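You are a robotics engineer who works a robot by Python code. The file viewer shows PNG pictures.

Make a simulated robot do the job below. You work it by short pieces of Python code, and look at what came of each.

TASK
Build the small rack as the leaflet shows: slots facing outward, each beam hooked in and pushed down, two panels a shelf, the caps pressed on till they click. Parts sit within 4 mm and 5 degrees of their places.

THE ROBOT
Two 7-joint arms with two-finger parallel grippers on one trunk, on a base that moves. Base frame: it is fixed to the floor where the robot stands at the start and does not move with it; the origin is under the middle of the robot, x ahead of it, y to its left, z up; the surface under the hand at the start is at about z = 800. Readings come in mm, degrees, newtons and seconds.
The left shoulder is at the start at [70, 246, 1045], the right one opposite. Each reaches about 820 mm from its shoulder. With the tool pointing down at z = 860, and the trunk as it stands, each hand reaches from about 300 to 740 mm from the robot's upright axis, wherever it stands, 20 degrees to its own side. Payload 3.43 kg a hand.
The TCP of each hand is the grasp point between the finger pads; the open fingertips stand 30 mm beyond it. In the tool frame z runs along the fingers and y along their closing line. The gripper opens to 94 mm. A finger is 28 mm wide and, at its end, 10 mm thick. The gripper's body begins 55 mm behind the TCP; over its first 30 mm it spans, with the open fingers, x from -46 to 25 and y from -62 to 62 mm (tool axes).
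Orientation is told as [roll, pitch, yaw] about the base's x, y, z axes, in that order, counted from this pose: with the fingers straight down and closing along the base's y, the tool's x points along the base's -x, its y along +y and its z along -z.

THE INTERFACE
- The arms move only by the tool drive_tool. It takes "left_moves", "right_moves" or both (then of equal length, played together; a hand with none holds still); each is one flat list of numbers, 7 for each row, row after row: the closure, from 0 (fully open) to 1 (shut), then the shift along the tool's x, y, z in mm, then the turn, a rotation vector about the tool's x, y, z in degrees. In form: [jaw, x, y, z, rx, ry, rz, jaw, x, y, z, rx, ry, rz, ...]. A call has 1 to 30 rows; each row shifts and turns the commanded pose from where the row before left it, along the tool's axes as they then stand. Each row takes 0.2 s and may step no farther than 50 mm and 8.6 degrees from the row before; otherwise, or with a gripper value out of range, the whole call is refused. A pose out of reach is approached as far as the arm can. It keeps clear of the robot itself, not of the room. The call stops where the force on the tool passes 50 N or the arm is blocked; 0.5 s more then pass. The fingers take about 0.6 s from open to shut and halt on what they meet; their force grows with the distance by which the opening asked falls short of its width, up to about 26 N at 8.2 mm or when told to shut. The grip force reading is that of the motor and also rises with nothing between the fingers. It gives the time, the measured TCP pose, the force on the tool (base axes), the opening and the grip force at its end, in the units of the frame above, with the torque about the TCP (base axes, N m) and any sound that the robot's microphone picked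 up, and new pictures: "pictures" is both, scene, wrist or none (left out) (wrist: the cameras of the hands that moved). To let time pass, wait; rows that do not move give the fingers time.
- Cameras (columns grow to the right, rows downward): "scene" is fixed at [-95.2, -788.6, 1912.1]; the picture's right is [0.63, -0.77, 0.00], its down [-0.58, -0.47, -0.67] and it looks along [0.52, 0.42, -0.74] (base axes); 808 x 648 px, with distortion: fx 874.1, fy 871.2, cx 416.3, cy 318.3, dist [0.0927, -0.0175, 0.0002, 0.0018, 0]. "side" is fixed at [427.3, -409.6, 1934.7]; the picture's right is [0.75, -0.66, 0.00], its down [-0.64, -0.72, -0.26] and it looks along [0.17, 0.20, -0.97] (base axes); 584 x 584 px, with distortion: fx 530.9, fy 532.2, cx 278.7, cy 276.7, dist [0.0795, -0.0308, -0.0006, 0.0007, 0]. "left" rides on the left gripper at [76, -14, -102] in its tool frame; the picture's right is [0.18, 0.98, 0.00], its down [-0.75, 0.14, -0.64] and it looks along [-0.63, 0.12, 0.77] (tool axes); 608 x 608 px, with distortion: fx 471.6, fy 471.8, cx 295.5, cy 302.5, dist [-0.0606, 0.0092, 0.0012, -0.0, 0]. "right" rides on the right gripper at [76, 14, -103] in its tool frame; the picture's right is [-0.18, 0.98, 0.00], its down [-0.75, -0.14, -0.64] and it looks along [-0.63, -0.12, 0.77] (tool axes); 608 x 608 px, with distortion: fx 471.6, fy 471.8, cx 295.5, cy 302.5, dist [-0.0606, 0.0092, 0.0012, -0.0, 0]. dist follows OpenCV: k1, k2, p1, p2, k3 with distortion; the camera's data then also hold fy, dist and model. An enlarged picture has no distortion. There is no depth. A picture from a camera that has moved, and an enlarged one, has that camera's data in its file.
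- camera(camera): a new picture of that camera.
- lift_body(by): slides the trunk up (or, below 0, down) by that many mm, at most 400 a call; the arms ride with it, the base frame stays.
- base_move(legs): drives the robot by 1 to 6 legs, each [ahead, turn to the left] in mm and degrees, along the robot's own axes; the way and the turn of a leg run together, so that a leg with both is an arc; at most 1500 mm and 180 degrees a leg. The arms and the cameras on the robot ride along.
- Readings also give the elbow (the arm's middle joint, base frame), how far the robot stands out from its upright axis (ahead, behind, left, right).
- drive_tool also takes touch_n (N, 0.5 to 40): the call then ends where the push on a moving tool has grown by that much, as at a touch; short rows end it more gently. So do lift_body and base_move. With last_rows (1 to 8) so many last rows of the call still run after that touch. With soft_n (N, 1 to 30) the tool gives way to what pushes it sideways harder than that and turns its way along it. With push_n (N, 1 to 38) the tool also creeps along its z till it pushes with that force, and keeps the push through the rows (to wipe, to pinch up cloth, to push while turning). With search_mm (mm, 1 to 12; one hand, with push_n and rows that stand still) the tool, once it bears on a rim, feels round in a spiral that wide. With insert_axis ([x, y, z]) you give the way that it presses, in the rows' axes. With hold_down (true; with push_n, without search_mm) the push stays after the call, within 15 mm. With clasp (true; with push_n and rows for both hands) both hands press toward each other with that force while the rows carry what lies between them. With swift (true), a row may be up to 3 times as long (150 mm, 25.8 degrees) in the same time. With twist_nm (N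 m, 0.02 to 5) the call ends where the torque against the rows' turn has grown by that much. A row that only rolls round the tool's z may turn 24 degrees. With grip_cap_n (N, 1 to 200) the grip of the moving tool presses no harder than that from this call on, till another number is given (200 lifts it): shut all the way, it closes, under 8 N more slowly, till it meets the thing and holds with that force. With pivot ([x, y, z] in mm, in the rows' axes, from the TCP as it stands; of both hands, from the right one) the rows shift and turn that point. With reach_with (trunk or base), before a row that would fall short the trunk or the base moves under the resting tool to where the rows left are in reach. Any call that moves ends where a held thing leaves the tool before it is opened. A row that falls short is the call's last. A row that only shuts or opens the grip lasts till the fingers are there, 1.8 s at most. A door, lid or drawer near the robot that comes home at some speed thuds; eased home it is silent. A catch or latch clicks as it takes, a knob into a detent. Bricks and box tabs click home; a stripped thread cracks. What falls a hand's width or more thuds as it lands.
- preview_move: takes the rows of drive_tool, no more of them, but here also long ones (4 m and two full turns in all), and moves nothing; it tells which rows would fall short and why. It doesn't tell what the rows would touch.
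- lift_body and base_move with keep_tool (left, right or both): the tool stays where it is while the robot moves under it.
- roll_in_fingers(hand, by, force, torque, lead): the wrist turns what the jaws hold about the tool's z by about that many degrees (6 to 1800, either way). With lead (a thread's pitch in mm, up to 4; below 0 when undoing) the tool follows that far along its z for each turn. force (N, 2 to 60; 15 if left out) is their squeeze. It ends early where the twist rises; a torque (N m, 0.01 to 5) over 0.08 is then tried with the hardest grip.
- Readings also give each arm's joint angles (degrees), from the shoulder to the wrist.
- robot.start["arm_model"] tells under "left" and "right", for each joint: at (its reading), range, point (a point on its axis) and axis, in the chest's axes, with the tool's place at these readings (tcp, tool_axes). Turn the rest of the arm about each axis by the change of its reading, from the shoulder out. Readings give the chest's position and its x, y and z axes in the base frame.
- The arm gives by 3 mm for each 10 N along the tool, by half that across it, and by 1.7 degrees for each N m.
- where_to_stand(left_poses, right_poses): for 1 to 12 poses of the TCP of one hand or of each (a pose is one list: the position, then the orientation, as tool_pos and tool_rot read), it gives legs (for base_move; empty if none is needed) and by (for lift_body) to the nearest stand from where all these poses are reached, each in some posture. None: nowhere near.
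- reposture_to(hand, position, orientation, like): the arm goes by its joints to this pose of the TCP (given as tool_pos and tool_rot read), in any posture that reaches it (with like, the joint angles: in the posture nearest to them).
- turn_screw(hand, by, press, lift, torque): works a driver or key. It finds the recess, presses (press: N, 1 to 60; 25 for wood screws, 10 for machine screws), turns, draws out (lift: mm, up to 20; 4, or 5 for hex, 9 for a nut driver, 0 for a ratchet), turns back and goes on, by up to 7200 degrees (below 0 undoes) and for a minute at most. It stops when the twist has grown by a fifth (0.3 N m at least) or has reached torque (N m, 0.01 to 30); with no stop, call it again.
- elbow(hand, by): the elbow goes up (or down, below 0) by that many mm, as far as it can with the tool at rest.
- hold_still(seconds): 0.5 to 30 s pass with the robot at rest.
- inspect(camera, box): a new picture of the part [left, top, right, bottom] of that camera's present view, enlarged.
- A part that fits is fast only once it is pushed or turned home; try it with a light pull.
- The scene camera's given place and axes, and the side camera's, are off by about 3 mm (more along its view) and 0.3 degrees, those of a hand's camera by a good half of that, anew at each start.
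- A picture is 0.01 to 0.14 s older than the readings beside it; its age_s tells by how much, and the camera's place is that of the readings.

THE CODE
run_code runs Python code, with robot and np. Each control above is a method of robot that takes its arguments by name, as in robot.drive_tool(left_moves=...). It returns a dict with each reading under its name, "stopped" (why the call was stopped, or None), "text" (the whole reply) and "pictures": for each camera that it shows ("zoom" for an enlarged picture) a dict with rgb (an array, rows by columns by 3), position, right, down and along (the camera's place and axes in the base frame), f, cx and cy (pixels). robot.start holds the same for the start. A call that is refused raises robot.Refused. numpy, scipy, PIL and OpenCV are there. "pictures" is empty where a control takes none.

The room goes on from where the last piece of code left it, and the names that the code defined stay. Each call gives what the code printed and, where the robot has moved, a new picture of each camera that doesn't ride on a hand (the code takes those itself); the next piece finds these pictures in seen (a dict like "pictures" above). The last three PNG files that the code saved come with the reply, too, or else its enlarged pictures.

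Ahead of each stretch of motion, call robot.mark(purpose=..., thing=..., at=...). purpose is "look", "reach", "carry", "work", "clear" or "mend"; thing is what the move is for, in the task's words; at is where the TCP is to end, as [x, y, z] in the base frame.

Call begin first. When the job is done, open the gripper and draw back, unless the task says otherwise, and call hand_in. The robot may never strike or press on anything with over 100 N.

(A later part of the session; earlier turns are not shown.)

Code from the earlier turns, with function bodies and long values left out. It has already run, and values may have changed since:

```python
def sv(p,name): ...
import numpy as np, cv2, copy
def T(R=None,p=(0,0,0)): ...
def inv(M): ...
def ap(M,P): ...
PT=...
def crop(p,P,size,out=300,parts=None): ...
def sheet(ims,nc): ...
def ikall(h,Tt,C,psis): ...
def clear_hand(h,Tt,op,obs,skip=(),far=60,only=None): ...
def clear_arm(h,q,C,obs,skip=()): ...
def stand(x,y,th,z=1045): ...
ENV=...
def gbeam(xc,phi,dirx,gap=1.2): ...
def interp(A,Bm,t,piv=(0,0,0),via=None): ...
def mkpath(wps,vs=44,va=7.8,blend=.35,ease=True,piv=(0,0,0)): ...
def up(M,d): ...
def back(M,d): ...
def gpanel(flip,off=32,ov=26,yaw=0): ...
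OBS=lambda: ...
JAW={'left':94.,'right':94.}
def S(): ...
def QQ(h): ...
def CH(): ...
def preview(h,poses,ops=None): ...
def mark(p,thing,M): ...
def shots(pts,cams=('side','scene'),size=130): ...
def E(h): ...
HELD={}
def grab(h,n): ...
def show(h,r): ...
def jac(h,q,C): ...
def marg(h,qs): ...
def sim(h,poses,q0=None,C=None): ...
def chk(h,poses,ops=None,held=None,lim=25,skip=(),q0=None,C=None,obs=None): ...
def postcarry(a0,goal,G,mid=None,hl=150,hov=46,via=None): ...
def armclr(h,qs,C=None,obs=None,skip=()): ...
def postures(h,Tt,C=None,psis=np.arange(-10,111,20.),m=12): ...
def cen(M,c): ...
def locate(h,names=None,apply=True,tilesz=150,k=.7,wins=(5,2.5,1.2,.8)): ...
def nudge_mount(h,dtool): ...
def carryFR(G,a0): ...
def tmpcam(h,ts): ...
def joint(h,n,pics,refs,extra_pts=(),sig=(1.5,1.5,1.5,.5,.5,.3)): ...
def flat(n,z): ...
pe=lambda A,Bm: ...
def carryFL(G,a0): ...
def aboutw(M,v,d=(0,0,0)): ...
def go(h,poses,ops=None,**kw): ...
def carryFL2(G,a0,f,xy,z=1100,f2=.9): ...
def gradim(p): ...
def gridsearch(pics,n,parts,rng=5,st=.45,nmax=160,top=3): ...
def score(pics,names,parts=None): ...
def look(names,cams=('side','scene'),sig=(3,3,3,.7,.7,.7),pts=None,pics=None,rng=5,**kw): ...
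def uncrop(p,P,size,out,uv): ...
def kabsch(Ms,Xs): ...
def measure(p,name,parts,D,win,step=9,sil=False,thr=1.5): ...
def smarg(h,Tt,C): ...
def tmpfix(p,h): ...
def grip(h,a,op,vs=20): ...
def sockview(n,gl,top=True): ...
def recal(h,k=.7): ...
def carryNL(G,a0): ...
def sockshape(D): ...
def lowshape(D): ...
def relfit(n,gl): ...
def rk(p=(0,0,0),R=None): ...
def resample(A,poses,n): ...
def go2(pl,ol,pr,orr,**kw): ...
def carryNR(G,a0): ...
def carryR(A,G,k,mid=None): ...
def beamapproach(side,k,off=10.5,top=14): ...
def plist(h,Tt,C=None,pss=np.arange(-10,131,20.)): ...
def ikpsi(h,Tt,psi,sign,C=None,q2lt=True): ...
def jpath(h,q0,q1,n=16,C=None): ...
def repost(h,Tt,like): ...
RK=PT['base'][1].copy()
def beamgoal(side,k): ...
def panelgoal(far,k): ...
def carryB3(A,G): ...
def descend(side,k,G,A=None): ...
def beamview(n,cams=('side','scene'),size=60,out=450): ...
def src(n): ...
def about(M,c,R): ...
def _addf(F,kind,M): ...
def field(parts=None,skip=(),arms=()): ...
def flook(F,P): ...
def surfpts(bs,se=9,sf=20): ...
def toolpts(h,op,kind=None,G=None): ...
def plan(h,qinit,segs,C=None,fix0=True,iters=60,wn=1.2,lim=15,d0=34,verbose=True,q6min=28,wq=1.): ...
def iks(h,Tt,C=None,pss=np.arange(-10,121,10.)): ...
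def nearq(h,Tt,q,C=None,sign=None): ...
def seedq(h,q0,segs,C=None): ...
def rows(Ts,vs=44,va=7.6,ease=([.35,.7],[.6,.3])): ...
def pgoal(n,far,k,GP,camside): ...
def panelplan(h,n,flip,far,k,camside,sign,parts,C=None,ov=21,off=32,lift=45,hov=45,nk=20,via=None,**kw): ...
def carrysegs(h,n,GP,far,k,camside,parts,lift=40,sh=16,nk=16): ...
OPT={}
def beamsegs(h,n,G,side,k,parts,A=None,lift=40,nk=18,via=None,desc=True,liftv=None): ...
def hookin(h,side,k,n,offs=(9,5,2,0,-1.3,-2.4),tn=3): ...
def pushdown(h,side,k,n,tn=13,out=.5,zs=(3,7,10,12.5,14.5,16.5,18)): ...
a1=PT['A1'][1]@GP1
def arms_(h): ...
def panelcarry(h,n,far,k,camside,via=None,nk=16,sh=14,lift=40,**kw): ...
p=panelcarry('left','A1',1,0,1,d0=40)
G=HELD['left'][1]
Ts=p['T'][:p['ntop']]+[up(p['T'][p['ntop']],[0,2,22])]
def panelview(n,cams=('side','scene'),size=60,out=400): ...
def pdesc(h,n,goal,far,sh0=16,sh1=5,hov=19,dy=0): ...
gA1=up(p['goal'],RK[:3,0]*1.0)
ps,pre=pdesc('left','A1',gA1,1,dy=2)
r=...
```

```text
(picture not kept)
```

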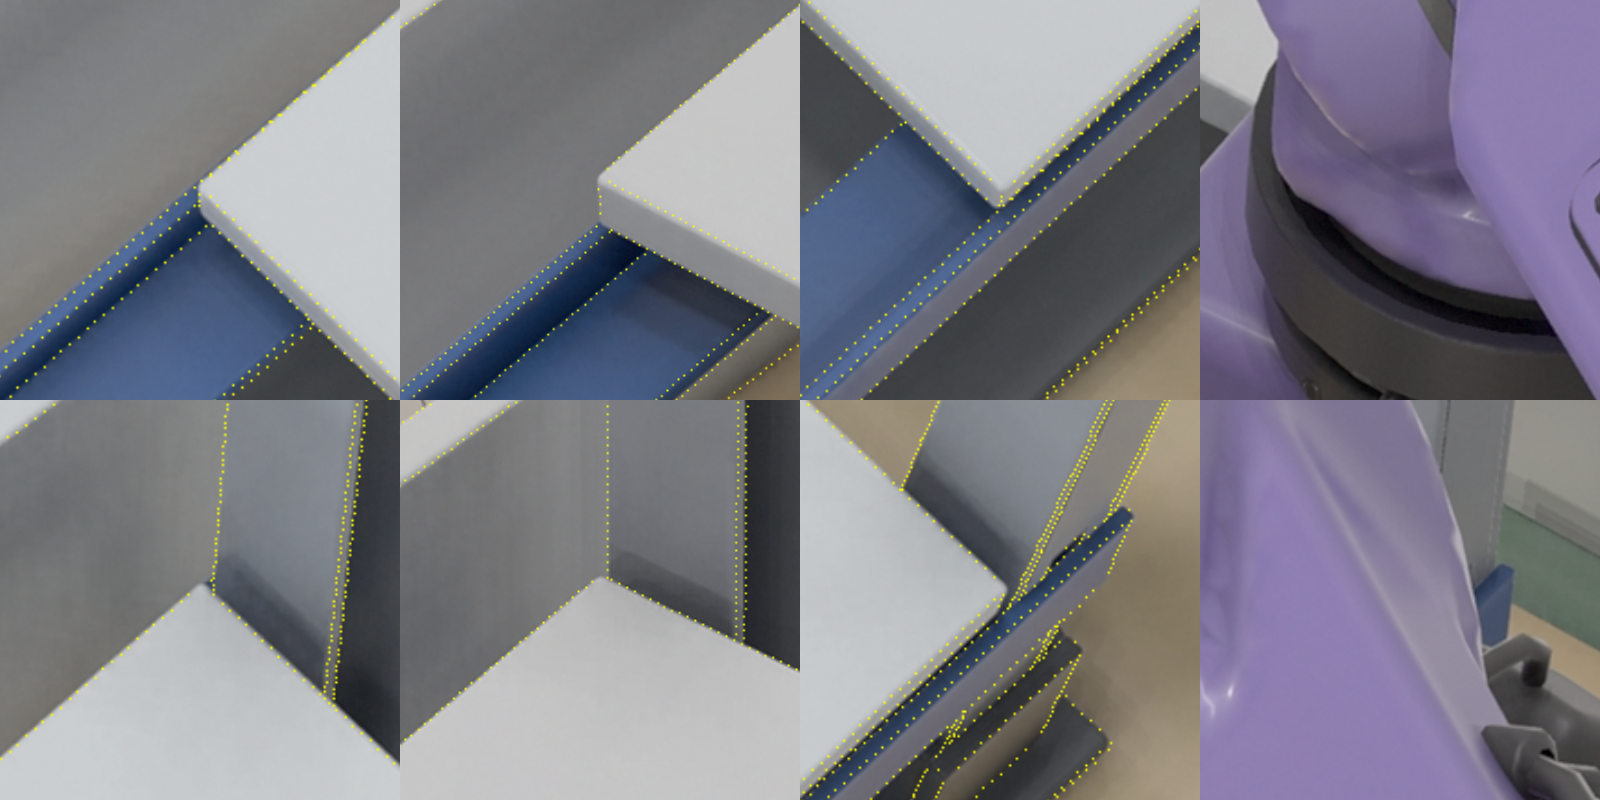

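```python
def pset(h,n,goal,tn=3.5,bias=(0,0,0),zs=(14,9,5,2,-.5,-2.5,-4)):
    G=HELD[h][1];z0=PT[n][1][2,3]-goal[2,3]
    W=[up(goal,np.array(bias,float)+[0,0,z]) for z in [z0-1.5]+[z for z in zs if z<z0-3]]
    r=go(h,[w@G for w in W],0,touch_n=tn)
    look(n,sig=(3,3,2,1,1,1),rng=4);print('vs goal',pe(PT[n][1],goal),np.round(ap(inv(RK),PT[n][1][:3,3]),2));panelview(n);return r
r=pset('left','A1',gA1,bias=(0,.5,0))
```

```text
t 167.6 left stop: stopped in row 8 (left hand): the force on the tool changed by as much as was asked; the commanded pose now lies on the row's line, as far along as the tool got pos [ 701.4 -164.6  909.6] F [ 0.5 -0.3  0.6] M [-0.12  0.1  -0.05] op 9.6 grip 25.5 q [  83.  -11.   29.   68. -145.  -96.   87.] psi 40
   >> stopped in row 8 (left hand): the force on the tool changed by as much as was asked; the commanded pose now lies on the row's line, as far along as the tool got
   err [ 0.7 -1.3  6.6] [ 0.   -0.27  0.32]
A1 moved [ 0.43  1.99 -2.24] [ 0.17  0.03 -0.01] sd  [0.31 0.25 0.83 0.35 0.27 0.13]  scene:95/0.06 side:295/0.15 alts [(36.3, 0.0), (36.3, 0.1), (36.0, 0.4), (35.6, 0.8), (35.4, 0.3), (27.4, 3.2)]
vs goal [0.89 1.58 0.72] [ 0.18 -0.24  0.31] [ 65.    1.5 100.2]
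at 168 s; pictures: scene, side, z.png, a.png
```

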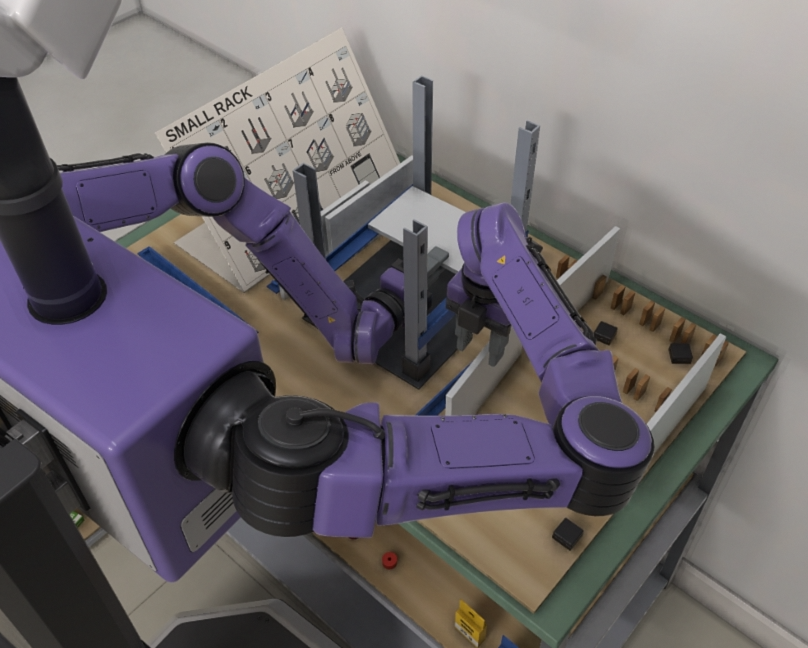

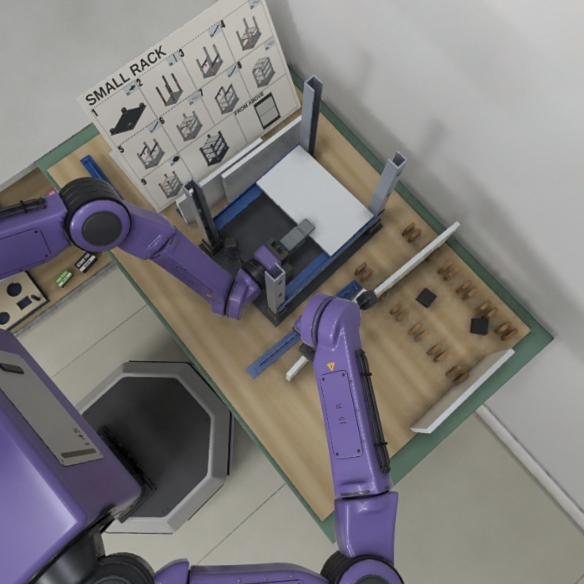

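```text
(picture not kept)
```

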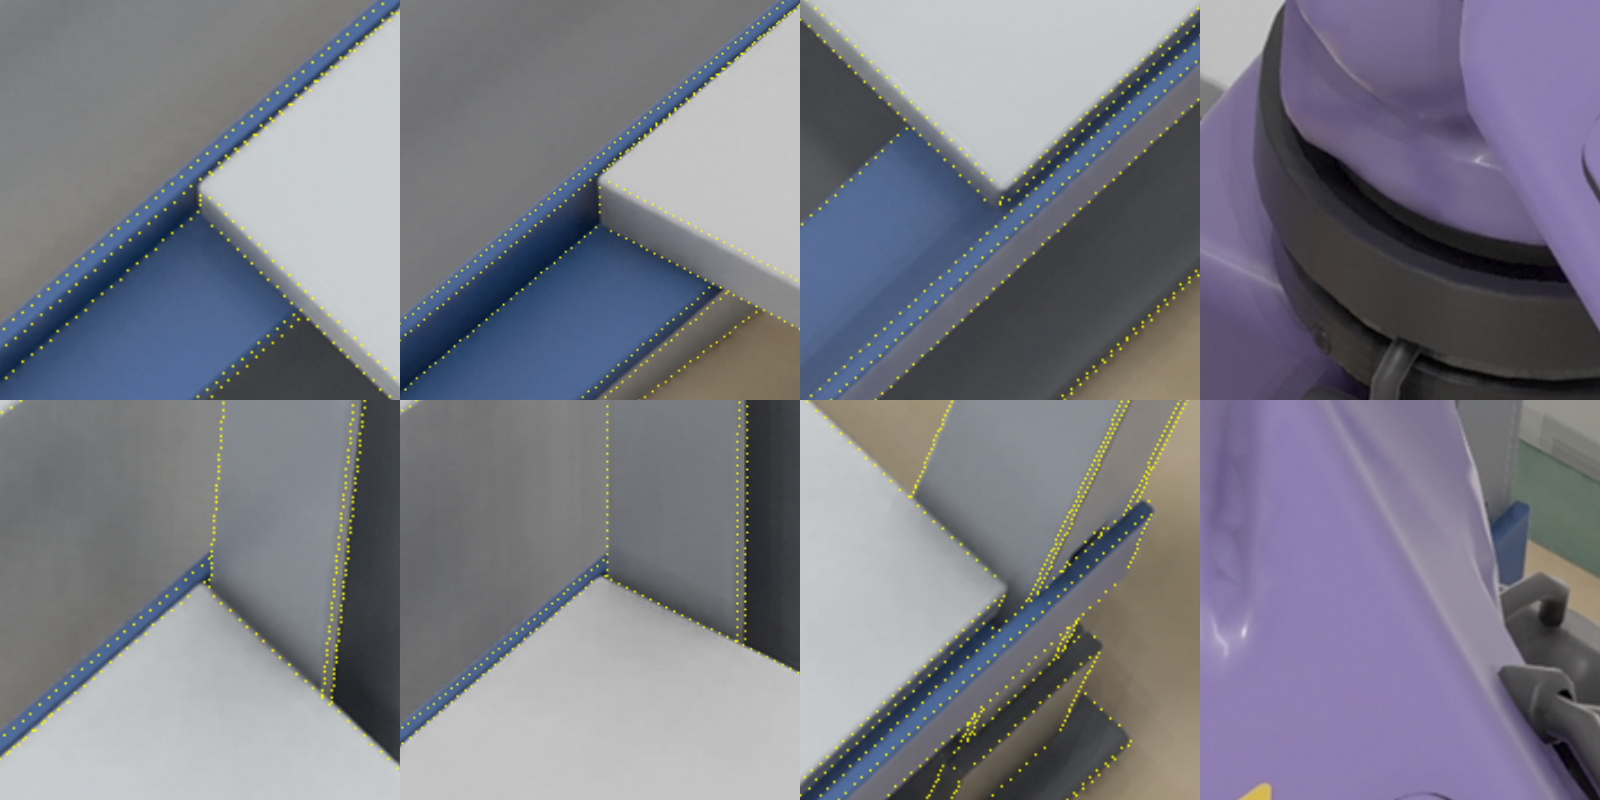

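```python
A=up(E('left'),[-1.,-1.1,-.3])
GB1=gbeam(5,56,-1,gap=8);b1=PT['B1'][1]@GB1;print(np.round(b1,2),clear_hand('left',b1,34,OBS())[:4])
F=field(PT,arms=arms_('right'));gh=toolpts('left',32)
w1=back(A,42)
P4_=dict(PT);P4_['A4']=('panel',panelgoal(0,0))
for sign,via in((-1,[up(back(A,200),40),T(interp(A,b1,.5)[:3,:3],[470,-20,1050])]),(1,[up(back(A,200),40),T(interp(A,b1,.5)[:3,:3],[470,-20,1050])])):
    print([q.round() for q in iks('left',b1)])
    segs=[dict(n=1,goal=w1,F=F,g=gh,free=False),dict(n=20,goal=up(b1,50),F=F,g=gh,via=via,sign=sign),dict(n=2,goal=b1,F=F,g=gh,free=False,stop=True)]
    cs=beamsegs('left','B1',GB1,'R',1,P4_,via=[up(PT['B1'][1],[0,0,250]),up(interp(PT['B1'][1],beamapproach('R',1)[0],.6),[0,0,230])])
    for s in cs:s['sign']=sign
    p=plan('left',(seedc if sign<0 else seedq)('left',QQ('left'),segs+cs),segs+cs,iters=80);OPT[sign]=p
    if sign<0:pshow(p,2)
locate('right');look('A4',sig=(2,2,0,0,0,1),rng=3)
```

```text
[[  0.    1.    0.1 468.9]
 [  0.6  -0.1   0.8 150.6]
 [  0.8   0.   -0.6 850.8]
 [  0.    0.    0.    1. ]] [(8.6, 'B1'), (10.1, 'table'), (20.0, 'leaf'), (26.6, 'foot')]
[array([ 97.,  19.,  27., 104.,  40., 103., 144.]), array([  97.,   19.,   27.,  104.,  -76., -103.,   28.])]
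plan cost 217 it 16 clr 11 arm 12 marg (-3.4, 'q5@47') null 53 len 41.8 q [  83.  -11.   29.   68. -145.  -96.   87.] [  16.    1.  146.   89. -167.  -13.  -86.]
[ 658. -167.  909.] [1. 0. 0.] [-0.  1.  0.] [  83.   -9.   33.   77. -142. -107.   91.] [99. 35.]
[ 592. -141.  899.] [ 1.   0.1 -0.1] [-0.1  1.   0.1] [  82.   -2.   37.   92. -135. -123.   93.] [32. 50.]
[ 548. -122.  894.] [ 1.   0.2 -0.2] [-0.2  1.   0.1] [  79.    3.   43.  100. -124. -134.   92.] [42. 50.]
[ 515. -102.  892.] [ 0.9  0.4 -0.3] [-0.3  0.9  0.3] [  77.    7.   48.  105. -111. -144.   92.] [30. 50.]
[493. -76. 893.] [ 0.8  0.5 -0.4] [-0.3  0.9  0.4] [  76.   12.   52.  110.  -99. -149.   91.] [26. 50.]
[481. -44. 895.] [ 0.7  0.6 -0.5] [-0.3  0.8  0.5] [  78.   16.   54.  113.  -89. -149.   86.] [28. 50.]
[474.  -8. 899.] [ 0.5  0.7 -0.6] [-0.3  0.7  0.6] [  79.   22.   56.  115.  -82. -149.   79.] [41. 50.]
[470.  33. 903.] [ 0.4  0.7 -0.6] [-0.2  0.7  0.7] [  80.   29.   58.  116.  -77. -148.   69.] [28. 50.]
[468.  77. 907.] [ 0.2  0.8 -0.6] [-0.1  0.6  0.8] [  80.   37.   60.  116.  -74. -148.   59.] [34. 50.]
[466. 121. 909.] [ 0.1  0.8 -0.6] [-0.   0.6  0.8] [  79.   43.   62.  115.  -72. -149.   49.] [28. 50.]
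[469. 151. 901.] [ 0.1  0.8 -0.6] [0.  0.6 0.8] [  77.   46.   63.  111.  -72. -150.   41.] [24. 50.]
[469. 151. 851.] [ 0.1  0.8 -0.6] [0.  0.6 0.8] [  68.   43.   67.  104.  -83. -144.   36.] [99. 50.]
[469. 151. 891.] [ 0.1  0.8 -0.6] [0.  0.6 0.8] [  73.   46.   66.  110.  -74. -151.   41.] [99. 50.]
[478. 191. 971.] [ 0.1  0.7 -0.7] [0.1 0.7 0.7] [  77.   63.   77.  122.  -75. -149.   22.] [26. 50.]
[ 483.  226. 1083.] [ 0.1  0.7 -0.7] [0.2 0.7 0.7] [  85.   78.   91.  130.  -67. -149.    1.] [23. 50.]
[ 517.  204. 1173.] [ 0.3  0.5 -0.8] [0.3 0.7 0.6] [  90.   76.  104.  129.  -64. -145.  -17.] [20. 50.]
[ 580.  121. 1207.] [ 0.6  0.3 -0.8] [0.4 0.7 0.6] [  86.   64.  114.  123.  -75. -129.  -35.] [30. 50.]
[ 632.   25. 1220.] [ 0.7 -0.  -0.7] [0.6 0.6 0.5] [  78.   52.  123.  116.  -88. -109.  -52.] [75. 50.]
[ 669.  -68. 1219.] [ 0.7 -0.3 -0.6] [0.7 0.6 0.5] [ 70.  41. 128. 110. -99. -87. -68.] [18. 50.]
[ 694. -148. 1205.] [ 0.7 -0.6 -0.4] [0.7 0.6 0.4] [  60.   30.  132.  103. -110.  -64.  -81.] [28. 50.]
[ 698. -208. 1187.] [ 0.7 -0.7 -0.2] [0.7 0.7 0.2] [  48.   20.  136.  101. -130.  -46.  -80.] [36. 18.]
[ 690. -223. 1173.] [ 0.8 -0.5 -0. ] [0.5 0.8 0. ] [  29.    1.  146.  103. -163.  -42.  -68.] [33. 30.]
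[ 690. -222. 1109.] [ 0.8 -0.5  0. ] [0.5 0.8 0. ] [  21.    0.  147.  100. -165.  -32.  -76.] [99. 25.]
[ 690. -220. 1006.] [ 0.8 -0.5  0. ] [0.5 0.8 0. ] [  16.    1.  146.   89. -167.  -13.  -86.] [99. 23.]
[array([ 97.,  19.,  27., 104.,  40., 103., 144.]), array([  97.,   19.,   27.,  104.,  -76., -103.,   28.])]
plan cost 167 it 42 clr 13 arm 13 marg (11.6, 'q2@0') null 37 len 72.2 q [  83.  -11.   29.   68. -145.  -96.   87.] [ 27.  14. 130.  89. -43.  18. 152.]
base:215/0.26 P1:181/0.66 B4:592/0.17 B5:157/0.14 A4:519/0.19 C1:85/0.22
seen-tracked [-1.51 -4.23 -0.43] [ 0.31 -0.18 -0.29] seen-read [ 0.6  -2.35  1.89] [-0.18 -0.39 -0.47]
A4 moved [-0.38 -0.06  0.  ] [ 0.  0. -0.] sd  [0.34 0.42 0.37]  scene:54/0.03 side:29/0.05 alts [(12.7, 0.0), (12.7, 0.0)]
at 168 s; pictures: z.png
```

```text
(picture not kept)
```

```python
plist('left',beamgoal('R',1)@GB1);print();plist('left',beamapproach('R',1)[0]@GB1);print();plist('left',b1)
print();GB1b=gbeam(-5,56,1,gap=8);b1b=PT['B1'][1]@GB1b;print(np.round(b1b,1),clear_hand('left',b1b,34,OBS())[:4]);plist('left',b1b);print();plist('left',beamgoal('L',1)@GB1b)
```

```text
-10 [] [ 387.  -84. 1298.] (13.5, 'P4')
10 [array([ 107.,  -17.,   14.,   88.,  -38.,   83., -117.])] [ 414.  -22. 1298.] (13.5, 'P4')
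30 [array([ 102.,   -3.,   27.,   88.,  -46.,   77., -129.])] [ 428.   40. 1278.] (3.8, 'P4')
50 [array([  94.,    9.,   41.,   88.,  -53.,   69., -139.])] [ 428.   96. 1241.] (-2.1, 'P4')
70 [array([  83.,   19.,   57.,   88.,  -58.,   60., -148.]), array([ 83.,  19.,  57.,  88., 154., -60.,  64.])] [ 415.  139. 1191.] (-1.0, 'P4')
90 [array([  68.,   25.,   76.,   88.,  -61.,   49., -157.]), array([ 68.,  25.,  76.,  88., 144., -49.,  48.])] [ 389.  163. 1133.] (1.2, 'P4')
110 [array([  52.,   26.,   97.,   88.,  -62.,   37., -168.]), array([ 52.,  26.,  97.,  88., 136., -37.,  31.])] [ 353.  166. 1076.] (4.4, 'P4')
130 [array([ 36.,  21., 116.,  88., 134., -25.,  10.])] [ 313.  147. 1026.] (9.6, 'P4')

-10 [] [ 327.  -71. 1424.] (33.1, 'P4')
10 [array([ 135.,  -11.,   25.,  103.,  -28.,   66., -112.])] [ 360.   -1. 1424.] (33.1, 'P4')
30 [array([ 127.,    3.,   36.,  103.,  -31.,   63., -129.])] [ 386.   67. 1398.] (33.2, 'P4')
50 [array([ 116.,   15.,   49.,  103.,  -32.,   58., -145.])] [ 403.  125. 1349.] (33.0, 'P4')
70 [array([ 101.,   25.,   65.,  103.,  -32.,   53., -162.])] [ 408.  166. 1283.] (25.1, 'P4')
90 [] [ 401.  184. 1208.] (18.1, 'P4')
110 [array([ 64.,  28., 105., 103., -24.,  43., 158.])] [ 382.  178. 1133.] (12.0, 'P4')
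130 [array([ 48.,  21., 123., 103., -17.,  40., 134.])] [ 354.  148. 1067.] (14.6, 'P4')

-10 [array([106., -22.,  -2., 104.,  92.,  57., 161.]), array([106., -22.,  -2., 104., -57., -57.,  11.])] [ 411.  -37. 1288.] (45.5, 'P4')
10 [array([105.,  -5.,   9., 104.,  71.,  75., 158.]), array([105.,  -5.,   9., 104., -67., -75.,  20.])] [ 427.   40. 1288.] (45.5, 'P4')
30 [array([100.,  11.,  20., 104.,  51.,  93., 150.]), array([100.,  11.,  20., 104., -73., -93.,  26.])] [ 424.  115. 1268.] (45.5, 'P4')
50 [array([ 92.,  26.,  34., 104.,  29., 112., 136.]), array([  92.,   26.,   34.,  104.,  -78., -112.,   30.])] [ 404.  181. 1230.] (45.5, 'P4')
70 [array([ 79.,  38.,  52., 104.,   3., 132., 117.]), array([  79.,   38.,   52.,  104.,  -81., -132.,   34.])] [ 368.  228. 1179.] (45.5, 'P4')
90 [array([ 59.,  45.,  77., 104., -30., 152.,  91.]), array([  59.,   45.,   77.,  104.,  -83., -152.,   37.])] [ 321.  252. 1121.] (45.5, 'P4')
110 [] [ 269.  249. 1064.] (45.4, 'P4')
130 [] [ 217.  219. 1013.] (45.4, 'P4')

[[ -0.   -1.   -0.1 471.6]
 [ -0.6   0.1  -0.8 194.6]
 [  0.8   0.   -0.6 850.8]
 [  0.    0.    0.    1. ]] [(8.6, 'B1'), (10.1, 'table'), (17.4, 'leaf'), (26.3, 'foot')]
-10 [array([  99.,   32.,  -13.,   75., -160.,   92.,  165.]), array([ 99.,  32., -13.,  75.,  75., -92.,  40.])] [ 378.  226. 1251.] (46.6, 'leaf')
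10 [array([100.,  44.,   1.,  75.,  53., -83.,  46.])] [ 341.  269. 1251.] (62.2, 'B1')
30 [array([ 97.,  57.,  19.,  75.,  30., -79.,  56.])] [ 298.  303. 1234.] (62.2, 'B1')
50 [array([  81.,   68.,   49.,   75.,  144.,   79., -157.]), array([ 81.,  68.,  49.,  75.,   9., -79.,  68.])] [ 255.  324. 1203.] (62.2, 'B1')
70 [array([  45.,   72.,   98.,   75.,  121.,   85., -148.]), array([ 45.,  72.,  98.,  75.,  -9., -85.,  81.])] [ 216.  328. 1162.] (62.2, 'B1')
90 [array([  14.,   65.,  142.,   75.,   99.,   95., -143.]), array([ 14.,  65., 142.,  75., -24., -95.,  94.])] [ 187.  316. 1114.] (62.2, 'B1')
110 [] [ 170.  289. 1067.] (62.2, 'B1')
130 [] [ 168.  250. 1025.] (62.2, 'B1')

-10 [] [ 371. -112. 1285.] (14.1, 'P1')
10 [] [ 402.  -59. 1285.] (14.1, 'P1')
30 [array([100., -12.,  29.,  80.,   5., 117.,  18.]), array([ 100.,  -12.,   29.,   80.,  -96., -117.,  -83.])] [ 423.   -4. 1266.] (14.1, 'P1')
50 [array([ 92.,  -1.,  42.,  80., -19., 128.,   2.]), array([  92.,   -1.,   42.,   80., -107., -128.,  -86.])] [ 430.   46. 1232.] (14.1, 'P1')
70 [array([ 82.,   8.,  58.,  80., -42., 135., -14.]), array([  82.,    8.,   58.,   80., -122., -135.,  -94.])] [ 424.   86. 1185.] (13.7, 'P4')
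90 [array([ 69.,  14.,  75.,  80., -61., 134., -26.]), array([  69.,   14.,   75.,   80., -142., -134., -107.])] [ 404.  110. 1132.] (14.1, 'P1')
110 [array([ 55.,  15.,  93.,  80., -75., 127., -33.])] [ 373.  115. 1079.] (14.1, 'P1')
130 [array([ 41.,  12., 111.,  80., -86., 115., -35.])] [ 336.  102. 1032.] (14.1, 'P1')
at 168 s; pictures: none, as the robot has not moved
```

```python
O2={**ENV,**{k:v for k,v in P4_.items() if k not in('B1','B4')}}
def pl2(h,Tt,C=None,pss=np.arange(0,121,15.),obs=None):
    C=CH() if C is None else C;r=ikall(h,Tt,C,pss)
    if r is None:print('out of reach');return
    Q,mg,El=r
    for i in range(len(pss)):
        ks=[k for k in range(4) if mg[i,k]>0 and Q[i,k,1]<100]
        if ks:print('  ',int(pss[i]),[Q[i,k].round().astype(int).tolist() for k in ks],El[i].round(),clear_arm(h,Q[i,ks[0]],C,obs or O2)[0])
GB4=gbeam(-5,56,1,gap=8);b4=PT['B4'][1]@GB4
print('right at B1');pl2('right',b1);print('right R1');pl2('right',beamgoal('R',1)@GB1)
print('left at B4',clear_hand('left',b4,34,O2)[:3]);pl2('left',b4);print('left L1');pl2('left',beamgoal('L',1)@GB4)
print('right at B4');pl2('right',b4);print('right L1');pl2('right',beamgoal('L',1)@GB4)
print(S()['robot x, y, heading'],[ (k,S()[k]) for k in S() if k.startswith('stands') or k.startswith('trunk')])
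```

```text
right at B1
   90 [[62, -21, 66, 48, 112, 11, -43], [62, -21, 66, 48, -62, -11, 143]] [ 377. -293. 1111.] (45.5, 'P4')
   105 [[56, -19, 77, 48, 90, 17, -38], [56, -19, 77, 48, -81, -17, 151]] [ 368. -301. 1089.] (45.5, 'P4')
   120 [[49, -19, 88, 48, 75, 24, -40], [49, -19, 88, 48, -93, -24, 152]] [ 353. -305. 1068.] (45.5, 'P4')
right R1
   30 [[96, -21, 29, 68, 11, 117, 13], [96, -21, 29, 68, -91, -117, -89]] [ 419. -303. 1245.] (13.5, 'P4')
   45 [[91, -14, 39, 68, -7, 125, 3], [91, -14, 39, 68, -100, -125, -90]] [ 431. -334. 1224.] (13.5, 'P4')
   60 [[84, -8, 50, 68, -26, 131, -8], [84, -8, 50, 68, -110, -131, -93]] [ 437. -361. 1197.] (13.5, 'P4')
   75 [[77, -3, 62, 68, -43, 135, -19], [77, -3, 62, 68, -122, -135, -98]] [ 434. -383. 1165.] (13.5, 'P4')
   90 [[69, 1, 73, 68, -58, 135, -27], [69, 1, 73, 68, -138, -135, -106]] [ 424. -398. 1130.] (13.5, 'P4')
   105 [[60, 2, 86, 68, -70, 131, -32], [60, 2, 86, 68, -155, -131, -116]] [ 408. -405. 1096.] (13.5, 'P4')
   120 [[51, 2, 98, 68, -81, 125, -35]] [ 386. -405. 1064.] (13.5, 'P4')
left at B4 [(10.1, 'table'), (15.7, 'base'), (19.2, 'P1')]
   60 [[81, -20, 45, 74, 8, 82, 105], [81, -20, 45, 74, -125, -82, -28]] [ 402.  -51. 1183.] (81.6, 'P4')
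   75 [[74, -14, 54, 74, -4, 87, 95], [74, -14, 54, 74, -133, -87, -34]] [ 402.  -24. 1150.] (74.1, 'P4')
   90 [[65, -9, 64, 74, -15, 90, 86], [65, -9, 64, 74, -142, -90, -42]] [ 393.   -3. 1114.] (81.5, 'P4')
   105 [[56, -6, 74, 74, -26, 91, 77], [56, -6, 74, 74, -152, -91, -50]] [ 375.   12. 1078.] (83.2, 'table')
   120 [[47, -4, 85, 74, -36, 90, 68], [47, -4, 85, 74, -163, -90, -59]] [ 349.   18. 1045.] (83.2, 'table')
left L1
   15 [[104, -21, 19, 80, 23, 107, 29], [104, -21, 19, 80, -89, -107, -82]] [ 409.  -45. 1282.] (14.1, 'P1')
   30 [[100, -12, 29, 80, 5, 117, 18], [100, -12, 29, 80, -96, -117, -83]] [ 423.   -4. 1266.] (14.1, 'P1')
   45 [[94, -3, 39, 80, -13, 126, 6], [94, -3, 39, 80, -104, -126, -85]] [ 430.   35. 1242.] (14.1, 'P1')
   60 [[87, 4, 50, 80, -31, 132, -6], [87, 4, 50, 80, -114, -132, -89]] [ 429.   68. 1210.] (12.1, 'P4')
   75 [[79, 10, 62, 80, -47, 135, -17], [79, 10, 62, 80, -127, -135, -97]] [ 420.   93. 1172.] (13.5, 'P4')
   90 [[69, 14, 75, 80, -61, 134, -26], [69, 14, 75, 80, -142, -134, -107]] [ 404.  110. 1132.] (14.1, 'P1')
   105 [[58, 15, 88, 80, -72, 129, -31], [58, 15, 88, 80, -159, -129, -119]] [ 382.  116. 1092.] (14.1, 'P1')
   120 [[48, 14, 102, 80, -81, 121, -34]] [ 355.  111. 1054.] (14.1, 'P1')
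right at B4
   15 [[105, -12, 14, 110, 2, 77, 149], [105, -12, 14, 110, -135, -77, 12]] [ 436. -357. 1287.] (83.2, 'table')
   30 [[101, 1, 21, 110, -5, 82, 136], [101, 1, 21, 110, -138, -82, 3]] [ 448. -416. 1270.] (83.2, 'table')
   45 [[95, 13, 29, 110, -12, 86, 123], [95, 13, 29, 110, -142, -86, -8]] [ 447. -471. 1243.] (83.2, 'table')
   60 [[88, 23, 39, 110, -19, 88, 110], [88, 23, 39, 110, -148, -88, -18]] [ 434. -521. 1208.] (83.2, 'table')
   75 [[77, 33, 51, 110, -26, 89, 98], [77, 33, 51, 110, -154, -89, -30]] [ 409. -560. 1168.] (83.2, 'table')
   90 [[63, 39, 67, 110, -32, 88, 86], [63, 39, 67, 110, -161, -88, -42]] [ 375. -587. 1124.] (83.2, 'table')
   105 [[46, 42, 86, 110, -38, 86, 75]] [ 333. -600. 1080.] (83.1, 'table')
   120 [[29, 41, 105, 110, -42, 82, 65]] [ 286. -597. 1040.] (83.1, 'table')
right L1
   15 [[104, -22, 19, 79, -30, 76, -121]] [ 417. -305. 1280.] (11.9, 'P1')
   30 [[100, -13, 29, 79, -37, 73, -130]] [ 435. -344. 1265.] (3.8, 'P1')
   45 [[94, -4, 39, 79, -43, 70, -138]] [ 445. -382. 1240.] (-1.7, 'P1')
   60 [[87, 3, 50, 79, -48, 65, -146]] [ 447. -414. 1208.] (-3.6, 'P1')
   75 [[79, 9, 62, 79, -53, 59, -153], [79, 9, 62, 79, 158, -59, 58]] [ 440. -440. 1171.] (-2.3, 'P1')
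   90 [[69, 13, 74, 79, -57, 52, -160], [69, 13, 74, 79, 151, -52, 47]] [ 426. -458. 1132.] (-0.4, 'P1')
   105 [[59, 14, 88, 79, -60, 44, -168], [59, 14, 88, 79, 143, -44, 35]] [ 405. -465. 1092.] (1.2, 'P1')
   120 [[48, 13, 101, 79, 137, -36, 23]] [ 378. -463. 1055.] (4.1, 'P1')
[76.9, -188.0, 2.0] [('trunk travel left (down, up)', [-823.0, 17.0]), ('stands out', [653.0, 272.0, 310.0, 517.0])]
at 168 s; pictures: none, as the robot has not moved
```

```python
def bestp(h,Tt,C,obs,pss=np.arange(0,121,7.5)):
    r=ikall(h,Tt,C,pss)
    if r is None:return None
    Q,mg,El=r;o=[]
    for i in range(len(pss)):
        for k in range(4):
            if mg[i,k]>3 and Q[i,k,1]<100 and abs(Q[i,k,5])>20:o.append((int(pss[i]),int(np.sign(Q[i,k,5])),int(mg[i,k]),int(clear_arm(h,Q[i,k],C,obs)[0][0])))
    return o
def summ(o):
    if not o:return '-'
    g=[x for x in o if x[2]>=10]
    if not g:return 'tight m%d'%max(x[2] for x in o)
    return ' '.join('s%+d psi%d-%d clr%d..%d'%(s,min(x[0] for x in v),max(x[0] for x in v),min(x[3] for x in v),max(x[3] for x in v)) for s in(1,-1) for v in[[x for x in g if x[1]==s]] if v)
for th in(-25,-12,2,12,25,35):
  for z in(1239,1150):
    C=stand(77,-188,th,z)
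    print(th,z,'| R@B1',summ(bestp('right',b1,C,O2)),'| R@R1',summ(bestp('right',beamgoal('R',1)@GB1,C,O2)),'| L@R1',summ(bestp('left',beamgoal('R',1)@GB1,C,O2)),'| L@B4',summ(bestp('left',b4,C,O2)),'| R@L1',summ(bestp('right',beamgoal('L',1)@GB4,C,O2)))
```

```text
-25 1239 | R@B1 - | R@R1 - | L@R1 s+1 psi0-75 clr-32..13 s-1 psi75-105 clr-15..-2 | L@B4 s+1 psi30-120 clr-17..50 s-1 psi30-112 clr-17..50 | R@L1 -
-25 1150 | R@B1 - | R@R1 - | L@R1 s+1 psi0-60 clr-20..13 | L@B4 s+1 psi22-120 clr-36..68 s-1 psi22-120 clr-36..68 | R@L1 -
-12 1239 | R@B1 - | R@R1 - | L@R1 s+1 psi0-82 clr-14..13 s-1 psi82-120 clr-6..3 | L@B4 s+1 psi52-120 clr25..77 s-1 psi52-112 clr25..61 | R@L1 s+1 psi75-120 clr6..10 s-1 psi75-120 clr6..10
-12 1150 | R@B1 - | R@R1 tight m8 | L@R1 s+1 psi0-120 clr-11..13 | L@B4 s+1 psi37-120 clr9..73 s-1 psi37-120 clr9..73 | R@L1 s+1 psi60-82 clr3..5
2 1239 | R@B1 tight m4 | R@R1 s+1 psi52-120 clr13..13 s-1 psi52-97 clr13..13 | L@R1 s+1 psi22-97 clr-2..7 s-1 psi75-120 clr0..6 | L@B4 s+1 psi82-120 clr76..83 s-1 psi82-105 clr76..83 | R@L1 s+1 psi30-90 clr-3..4 s-1 psi90-120 clr0..4
2 1150 | R@B1 s+1 psi105-120 clr45..45 | R@R1 s+1 psi37-120 clr7..13 s-1 psi37-105 clr7..13 | L@R1 s+1 psi15-120 clr-1..13 | L@B4 s+1 psi67-120 clr57..83 s-1 psi67-120 clr57..83 | R@L1 s+1 psi22-67 clr-3..8
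12 1239 | R@B1 s+1 psi112-120 clr45..45 | R@R1 s+1 psi30-120 clr-5..13 s-1 psi30-105 clr-5..13 | L@R1 s+1 psi37-112 clr4..9 s-1 psi67-120 clr4..10 | L@B4 tight m7 | R@L1 s+1 psi15-75 clr-12..6 s-1 psi97-120 clr-3..1
12 1150 | R@B1 s+1 psi90-120 clr28..45 s-1 psi90-105 clr28..41 | R@R1 s+1 psi22-120 clr-6..13 s-1 psi22-112 clr-6..13 | L@R1 s+1 psi30-82 clr3..10 | L@B4 s+1 psi112-120 clr83..83 s-1 psi112-120 clr83..83 | R@L1 s+1 psi15-120 clr-11..8
25 1239 | R@B1 s+1 psi37-120 clr3..42 s-1 psi37-120 clr17..42 | R@R1 s+1 psi7-120 clr-21..13 s-1 psi7-45 clr-21..13 | L@R1 s+1 psi82-112 clr11..13 s-1 psi82-112 clr11..13 | L@B4 - | R@L1 s+1 psi0-67 clr-27..14 s-1 psi0-120 clr-10..14
25 1150 | R@B1 s+1 psi30-120 clr-25..42 s-1 psi82-120 clr-24..26 | R@R1 s+1 psi7-45 clr-23..13 s-1 psi7-45 clr-23..13 | L@R1 s+1 psi60-97 clr9..10 s-1 psi60-112 clr9..12 | L@B4 - | R@L1 s+1 psi0-120 clr-21..14 s-1 psi0-0 clr14..14
35 1239 | R@B1 s+1 psi22-120 clr-40..30 s-1 psi112-120 clr3..20 | R@R1 s+1 psi0-37 clr-4..13 s-1 psi0-37 clr-4..13 | L@R1 - | L@B4 - | R@L1 s+1 psi0-60 clr-42..14 s-1 psi0-112 clr-18..14
35 1150 | R@B1 s+1 psi22-120 clr-51..36 s-1 psi90-120 clr-47..4 | R@R1 s+1 psi0-37 clr-18..13 s-1 psi0-37 clr-18..13 | L@R1 - | L@B4 - | R@L1 s+1 psi0-52 clr-30..14 s-1 psi0-0 clr14..14
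at 168 s; pictures: none, as the robot has not moved
```

```python
O3=dict(O2);O3['BX']=('beam',beamgoal('L',1))
C=CH();ny=RK[:3,1]
for phi in(52,56,60,63):
  for xc in(-5,5,15,25):
    Gx=gbeam(xc,phi,-1,gap=8);g=beamgoal('R',1)@Gx;o=up(g,-ny*12+[0,0,40]);s=''
    for psi in(15,25,40,60,100):
        q=ikpsi('left',g,psi,1);s+=' %d:%s'%(psi,'-' if q is None else '%.0f(%.0f)'%(clear_arm('left',q,C,O3)[0][0],q[1]))
    print(phi,xc,'own',clear_hand('left',o,4,O3)[0],'goal',clear_hand('left',g,4,O3)[0],'pick',clear_hand('left',PT['B1'][1]@Gx,30,O2)[0],s)
```

```text
52 -5 own (13.3, 'BX') goal (0.6, 'BX') pick (10.1, 'table')  15:-8(-12) 25:-14(-5) 40:-19(5) 60:-19(15) 100:-18(26)
52 5 own (13.3, 'BX') goal (0.6, 'BX') pick (10.1, 'table')  15:-2(-12) 25:-6(-5) 40:-11(5) 60:-13(16) 100:-10(27)
52 15 own (13.3, 'BX') goal (0.6, 'BX') pick (10.1, 'table')  15:3(-12) 25:1(-5) 40:-3(5) 60:-5(16) 100:-2(28)
52 25 own (9.0, 'P1') goal (0.6, 'BX') pick (10.1, 'table')  15:9(-12) 25:8(-5) 40:5(5) 60:3(17) 100:7(29)
56 -5 own (17.2, 'BX') goal (4.7, 'BX') pick (10.1, 'table')  15:6(-13) 25:-0(-7) 40:-7(3) 60:-10(14) 100:-5(25)
56 5 own (13.2, 'P1') goal (4.7, 'BX') pick (10.1, 'table')  15:12(-14) 25:6(-7) 40:0(3) 60:-2(14) 100:2(26)
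56 15 own (7.6, 'P1') goal (4.7, 'BX') pick (10.1, 'table')  15:19(-14) 25:13(-7) 40:7(3) 60:6(15) 100:10(27)
56 25 own (2.1, 'P1') goal (4.7, 'BX') pick (10.1, 'table')  15:24(-14) 25:20(-7) 40:15(3) 60:13(15) 100:18(27)
60 -5 own (10.0, 'P1') goal (9.7, 'BX') pick (10.1, 'table')  15:19(-15) 25:11(-8) 40:4(1) 60:0(12) 100:8(23)
60 5 own (5.0, 'P1') goal (9.7, 'BX') pick (10.1, 'table')  15:26(-15) 25:17(-9) 40:10(1) 60:7(12) 100:16(24)
60 15 own (-0.0, 'P1') goal (9.7, 'BX') pick (10.1, 'table')  15:32(-16) 25:24(-9) 40:17(1) 60:15(13) 100:23(25)
60 25 own (-5.0, 'P1') goal (5.3, 'P1') pick (10.1, 'table')  15:39(-16) 25:31(-9) 40:24(1) 60:22(13) 100:31(26)
63 -5 own (3.1, 'P1') goal (13.8, 'P1') pick (10.1, 'table')  15:29(-17) 25:20(-10) 40:10(-0) 60:8(11) 100:14(22)
63 5 own (-1.4, 'P1') goal (9.3, 'P1') pick (10.1, 'table')  15:35(-17) 25:26(-10) 40:16(-0) 60:14(11) 100:21(23)
63 15 own (-5.9, 'P1') goal (4.8, 'P1') pick (10.1, 'table')  15:41(-17) 25:32(-10) 40:23(-0) 60:21(11) 100:-
63 25 own (-8.7, 'P1') goal (0.2, 'P1') pick (10.1, 'table')  15:44(-18) 25:38(-10) 40:30(-0) 60:28(11) 100:-
at 168 s; pictures: none, as the robot has not moved
```

```python
O4={k:v for k,v in O3.items() if k not in('A2','A3','B2','B6')}
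GBm=gbeam(5,56,-1,gap=8);GBp=gbeam(-5,56,1,gap=8)
b2=PT['B2'][1]@GBm;b6=PT['B6'][1]@GBp
print(np.round(b2[:3],1),clear_hand('right',b2,30,{**O4,'A3':PT['A3']})[:4]);print(np.round(b6[:3],1),clear_hand('left',b6,30,O4)[:4])
def sm(h,Tt,C,obs):
    o=bestp(h,Tt,C,obs,np.arange(0,121,10.))
    if not o:return '-'
    g=[x for x in o if x[2]>=10 and x[3]>=10]
    if not g:return '(%d)'%max(min(x[2],x[3]) for x in o)
    return '%d-%d'%(min(x[0] for x in g),max(x[0] for x in g))
tasks=[('R@B1','right',b1),('R@R1','right',beamgoal('R',1)@GBm),('R@B2','right',b2),('R@R2','right',beamgoal('R',2)@GBm),('L@B6','left',b6),('L@L2','left',beamgoal('L',2)@GBp),('L@B4','left',b4),('L@L1','left',beamgoal('L',1)@GBp),('L@A2','left',PT['A2'][1]@gpanel(1)),('L@A3','left',PT['A3'][1]@gpanel(1))]
print(' '*16+' '.join('%-7s'%t[0] for t in tasks))
for y in(-188,-110,-40,30):
  for th in(-12,2,16):
    for z in(1239,1130):
        C=stand(77,y,th,z);print('%5d %4d %5d'%(y,th,z),' '.join('%-7s'%sm(h,Tt,C,O4) for _,h,Tt in tasks))
```

```text
[[  0.6  -0.    0.8 684.3]
 [ -0.   -1.   -0.   69.6]
 [  0.8   0.   -0.6 850.8]] [(3.4, 'gus'), (7.7, 'A3'), (9.4, 'leaf'), (10.1, 'table')]
[[  0.6  -0.    0.8 760.5]
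 [ -0.   -1.   -0.  320.1]
 [  0.8   0.   -0.6 850.8]] [(8.2, 'foot'), (10.1, 'table'), (14.2, 'gus'), (41.8, 'bench')]
                R@B1    R@R1    R@B2    R@R2    L@B6    L@L2    L@B4    L@L1    L@A2    L@A3   
 -188  -12  1239 -       -       -       (8)     (1)     10-120  50-120  10-120  10-100  10-120 
 -188  -12  1130 -       (8)     -       90-100  (-3)    0-50    40-120  10-120  10-110  0-120  
 -188    2  1239 (4)     50-120  -       40-120  (7)     30-120  80-120  30-120  10-120  0-120  
 -188    2  1130 100-120 40-120  -       30-120  (7)     20-120  70-120  20-120  10-120  0-120  
 -188   16  1239 110-120 20-120  -       20-50   -       60-120  -       70-120  10-120  -      
 -188   16  1130 90-120  20-30   (7)     10-40   (7)     40-120  (6)     50-120  10-120  -      
 -110  -12  1239 (4)     60-120  -       50-120  (7)     20-50   80-120  30-120  10-120  0-120  
 -110  -12  1130 (9)     50-120  -       40-120  (7)     10-40   60-120  20-30   0-80    0-90   
 -110    2  1239 110-120 30-120  -       20-120  (7)     40-120  -       60-120  0-120   0-120  
 -110    2  1130 90-120  20-120  (4)     10-120  (7)     30-120  (5)     40-120  0-100   0-120  
 -110   16  1239 40-120  10-120  (9)     10-120  -       (6)     -       -       30-120  -      
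 -110   16  1130 30-120  10-120  (6)     0-50    (7)     (8)     -       (6)     20-120  -      
  -40  -12  1239 100-120 40-120  -       30-120  (7)     30-40   -       (9)     0-100   0-120  
  -40  -12  1130 90-120  30-120  -       20-120  (7)     20-40   (7)     30-30   0-80    0-80   
  -40    2  1239 40-120  20-120  80-120  10-120  (7)     80-120  -       (6)     10-120  -      
  -40    2  1130 30-120  10-120  110-120 10-120  (7)     60-120  -       90-120  10-80   50-120 
  -40   16  1239 20-120  0-120   (7)     0-120   -       -       -       -       60-120  -      
  -40   16  1130 20-120  0-120   20-20   0-120   (7)     -       -       -       40-120  -      
   30  -12  1239 100-120 20-120  (7)     20-120  (7)     (8)     -       110-120 0-100   0-120  
   30  -12  1130 40-120  20-120  80-120  10-120  (7)     40-40   -       (5)     0-80    0-70   
   30    2  1239 30-120  0-120   40-120  0-120   (7)     -       -       -       30-110  -      
   30    2  1130 20-120  0-120   30-120  0-120   (7)     -       -       -       20-80   -      
   30   16  1239 10-120  0-110   120-120 0-110   (7)     -       -       -       -       -      
   30   16  1130 10-120  0-100   10-10   0-100   (7)     -       -       -       (5)     -
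at 168 s; pictures: none, as the robot has not moved
```

```python
for y,th,z in((-188,2,1239),(-188,-8,1150),(-110,2,1239),(-40,2,1200)):
    print(y,th,z);pl2('left',b6,stand(77,y,th,z),obs=O4,pss=np.arange(0,121,20.))
print('L@B2');pl2('left',b2,obs=O4,pss=np.arange(0,121,20.));print('L@R2');pl2('left',beamgoal('R',2)@GBm,obs=O4,pss=np.arange(0,121,20.))
C=stand(77,-188,25,1200)
print('R@B1');pl2('right',b1,C,obs=O4,pss=np.arange(0,121,20.));print('R@R1');pl2('right',beamgoal('R',1)@GBm,C,obs=O4,pss=np.arange(0,121,10.))
```

```text
-188 2 1239
   0 [[84, 27, 3, 42, -80, 31, -137], [84, 27, 3, 42, 116, -31, 59]] [ 386.  202. 1182.] (-21.6, 'leaf')
   20 [[82, 35, 22, 42, -94, 24, -137], [82, 35, 22, 42, 97, -24, 55]] [ 370.  225. 1178.] (-4.9, 'leaf')
   40 [[77, 41, 44, 42, -115, 16, -132], [77, 41, 44, 42, 73, -16, 56]] [ 352.  243. 1165.] (7.2, 'gus')
   60 [[68, 45, 69, 42, -154, 10, -108], [68, 45, 69, 42, 31, -10, 77]] [ 334.  254. 1146.] (7.2, 'gus')
   80 [[57, 47, 95, 42, 144, 11, -65], [57, 47, 95, 42, -30, -11, 120]] [ 318.  257. 1122.] (7.2, 'gus')
   100 [[47, 44, 121, 42, 105, 17, -47], [47, 44, 121, 42, -67, -17, 141]] [ 307.  250. 1096.] (7.2, 'gus')
   120 [[39, 39, 144, 42, 81, 24, -46], [39, 39, 144, 42, -87, -24, 146]] [ 301.  235. 1072.] (7.2, 'gus')
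-188 -8 1150
   0 [[113, 39, -15, 72, -75, 37, -149], [113, 39, -15, 72, 124, -37, 50]] [ 418.  203. 1210.] (-27.3, 'leaf')
   20 [[115, 51, -1, 72, -81, 25, -154], [115, 51, -1, 72, 111, -25, 38]] [ 386.  246. 1201.] (-2.5, 'leaf')
   40 [[112, 64, 18, 72, -88, 12, -158], [112, 64, 18, 72, 98, -12, 28]] [ 352.  280. 1175.] (7.2, 'gus')
   60 [[93, 74, 52, 72, 158, 1, -55], [93, 74, 52, 72, -23, -1, 126]] [ 320.  301. 1136.] (7.2, 'gus')
   80 [[44, 76, 114, 72, 81, 13, -1]] [ 294.  307. 1088.] (7.2, 'gus')
-110 2 1239
   0 [[92, 20, -1, 58, -54, 32, -159], [92, 20, -1, 58, 142, -32, 37]] [ 408.  247. 1219.] (-10.1, 'leaf')
   20 [[90, 30, 17, 58, 136, -24, 20]] [ 388.  285. 1212.] (7.3, 'gus')
   40 [[85, 39, 38, 58, -53, 16, 170], [85, 39, 38, 58, 135, -16, -2]] [ 365.  316. 1193.] (7.2, 'gus')
   60 [[74, 46, 62, 58, -32, 9, 134], [74, 46, 62, 58, 152, -9, -41]] [ 339.  336. 1164.] (7.2, 'gus')
   80 [[59, 48, 90, 58, 23, 8, 61], [59, 48, 90, 58, -152, -8, -115]] [ 315.  342. 1129.] (7.2, 'gus')
   100 [[44, 46, 118, 58, 45, 15, 17], [44, 46, 118, 58, -128, -15, -155]] [ 295.  334. 1091.] (7.2, 'gus')
   120 [[34, 39, 142, 58, 45, 23, -5]] [ 282.  313. 1056.] (7.2, 'gus')
-40 2 1200
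   0 [[103, 12, -3, 73, 160, -33, 25]] [ 419.  279. 1234.] (3.6, 'leaf')
   20 [[102, 24, 13, 73, -31, 27, 167], [102, 24, 13, 73, 163, -27, 0]] [ 401.  331. 1225.] (7.2, 'gus')
   40 [[96, 36, 32, 73, -20, 23, 139]] [ 377.  375. 1200.] (7.2, 'gus')
   60 [[85, 45, 55, 73, -4, 21, 105]] [ 350.  405. 1162.] (7.2, 'gus')
   80 [[67, 50, 83, 73, 10, 23, 71], [67, 50, 83, 73, -158, -23, -97]] [ 322.  418. 1115.] (7.2, 'gus')
   100 [[48, 48, 113, 73, 18, 28, 43], [48, 48, 113, 73, -148, -28, -123]] [ 297.  412. 1065.] (7.2, 'gus')
   120 [[33, 41, 139, 73, 20, 34, 19], [33, 41, 139, 73, -143, -34, -144]] [ 279.  387. 1019.] (7.2, 'gus')
L@B2
   0 [[103, 0, 0, 91, -18, 51, 168]] [ 429.   70. 1278.] (45.9, 'gus')
   20 [[101, 15, 13, 91, -19, 50, 149]] [ 419.  138. 1268.] (45.9, 'gus')
   40 [[95, 29, 29, 91, -19, 48, 130]] [ 396.  198. 1241.] (45.9, 'gus')
   60 [[84, 41, 49, 91, -18, 47, 110]] [ 363.  241. 1198.] (45.9, 'gus')
   80 [[65, 48, 75, 91, -16, 45, 90]] [ 323.  263. 1145.] (41.6, 'leaf')
   100 [[42, 48, 105, 91, -14, 44, 69]] [ 282.  262. 1090.] (40.8, 'leaf')
   120 [[23, 41, 131, 91, -12, 44, 47]] [ 244.  237. 1037.] (43.7, 'leaf')
L@R2
   0 [[126, -21, 15, 99, -31, 78, -108]] [ 377.  -43. 1377.] (13.5, 'P4')
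   20 [[120, -6, 25, 99, -37, 74, -122]] [ 402.   26. 1365.] (11.2, 'P4')
   40 [[112, 8, 37, 99, -42, 68, -135]] [ 416.   91. 1330.] (2.2, 'P4')
   60 [[100, 19, 52, 99, -45, 60, -149]] [ 416.  143. 1276.] (-1.6, 'P4')
   80 [[85, 27, 70, 99, -45, 52, -162], [85, 27, 70, 99, 162, -52, 45]] [ 404.  177. 1210.] (-1.0, 'P4')
   100 [[67, 30, 90, 99, 159, -43, 24]] [ 380.  187. 1140.] (0.5, 'P4')
   120 [[49, 27, 111, 99, -36, 35, 161], [49, 27, 111, 99, 162, -35, -1]] [ 347.  174. 1074.] (4.5, 'P4')
R@B1
   20 [[106, -19, 24, 87, -46, 35, 168], [106, -19, 24, 87, 152, -35, 6]] [ 440. -172. 1249.] (45.5, 'P4')
   40 [[99, -7, 36, 87, -38, 27, 146], [99, -7, 36, 87, 156, -27, -20]] [ 482. -214. 1220.] (36.3, 'P4')
   60 [[89, 4, 49, 87, -20, 21, 114]] [ 506. -257. 1176.] (-8.3, 'P1')
   80 [[77, 12, 65, 87, 6, 20, 71], [77, 12, 65, 87, -164, -20, -99]] [ 511. -295. 1121.] (-17.5, 'P1')
   100 [[62, 16, 82, 87, 23, 26, 34], [62, 16, 82, 87, -144, -26, -133]] [ 495. -323. 1064.] (1.9, 'P1')
   120 [[47, 16, 100, 87, 28, 34, 7], [47, 16, 100, 87, -135, -34, -156]] [ 460. -338. 1009.] (35.1, 'P1')
R@R1
   0 [[119, -17, 9, 101, 44, 104, 41], [119, -17, 9, 101, -71, -104, -73]] [ 440. -194. 1307.] (13.6, 'P4')
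   10 [[117, -9, 14, 101, 32, 114, 35], [117, -9, 14, 101, -73, -114, -71]] [ 465. -223. 1304.] (13.6, 'P4')
   20 [[115, -1, 20, 101, 19, 124, 26], [115, -1, 20, 101, -75, -124, -68]] [ 487. -252. 1295.] (13.6, 'P4')
   30 [[111, 7, 26, 101, 5, 134, 16], [111, 7, 26, 101, -76, -134, -65]] [ 506. -283. 1281.] (4.6, 'P1')
   40 [[107, 14, 32, 101, -11, 144, 3], [107, 14, 32, 101, -77, -144, -62]] [ 520. -312. 1261.] (-16.3, 'P1')
   50 [[102, 20, 39, 101, -31, 156, -13], [102, 20, 39, 101, -76, -156, -58]] [ 530. -341. 1237.] (-30.1, 'P1')
   120 [[40, 35, 115, 101, -103, 152, -63], [40, 35, 115, 101, -156, -152, -116]] [ 462. -437. 1014.] (2.1, 'P1')
at 168 s; pictures: none, as the robot has not moved
```

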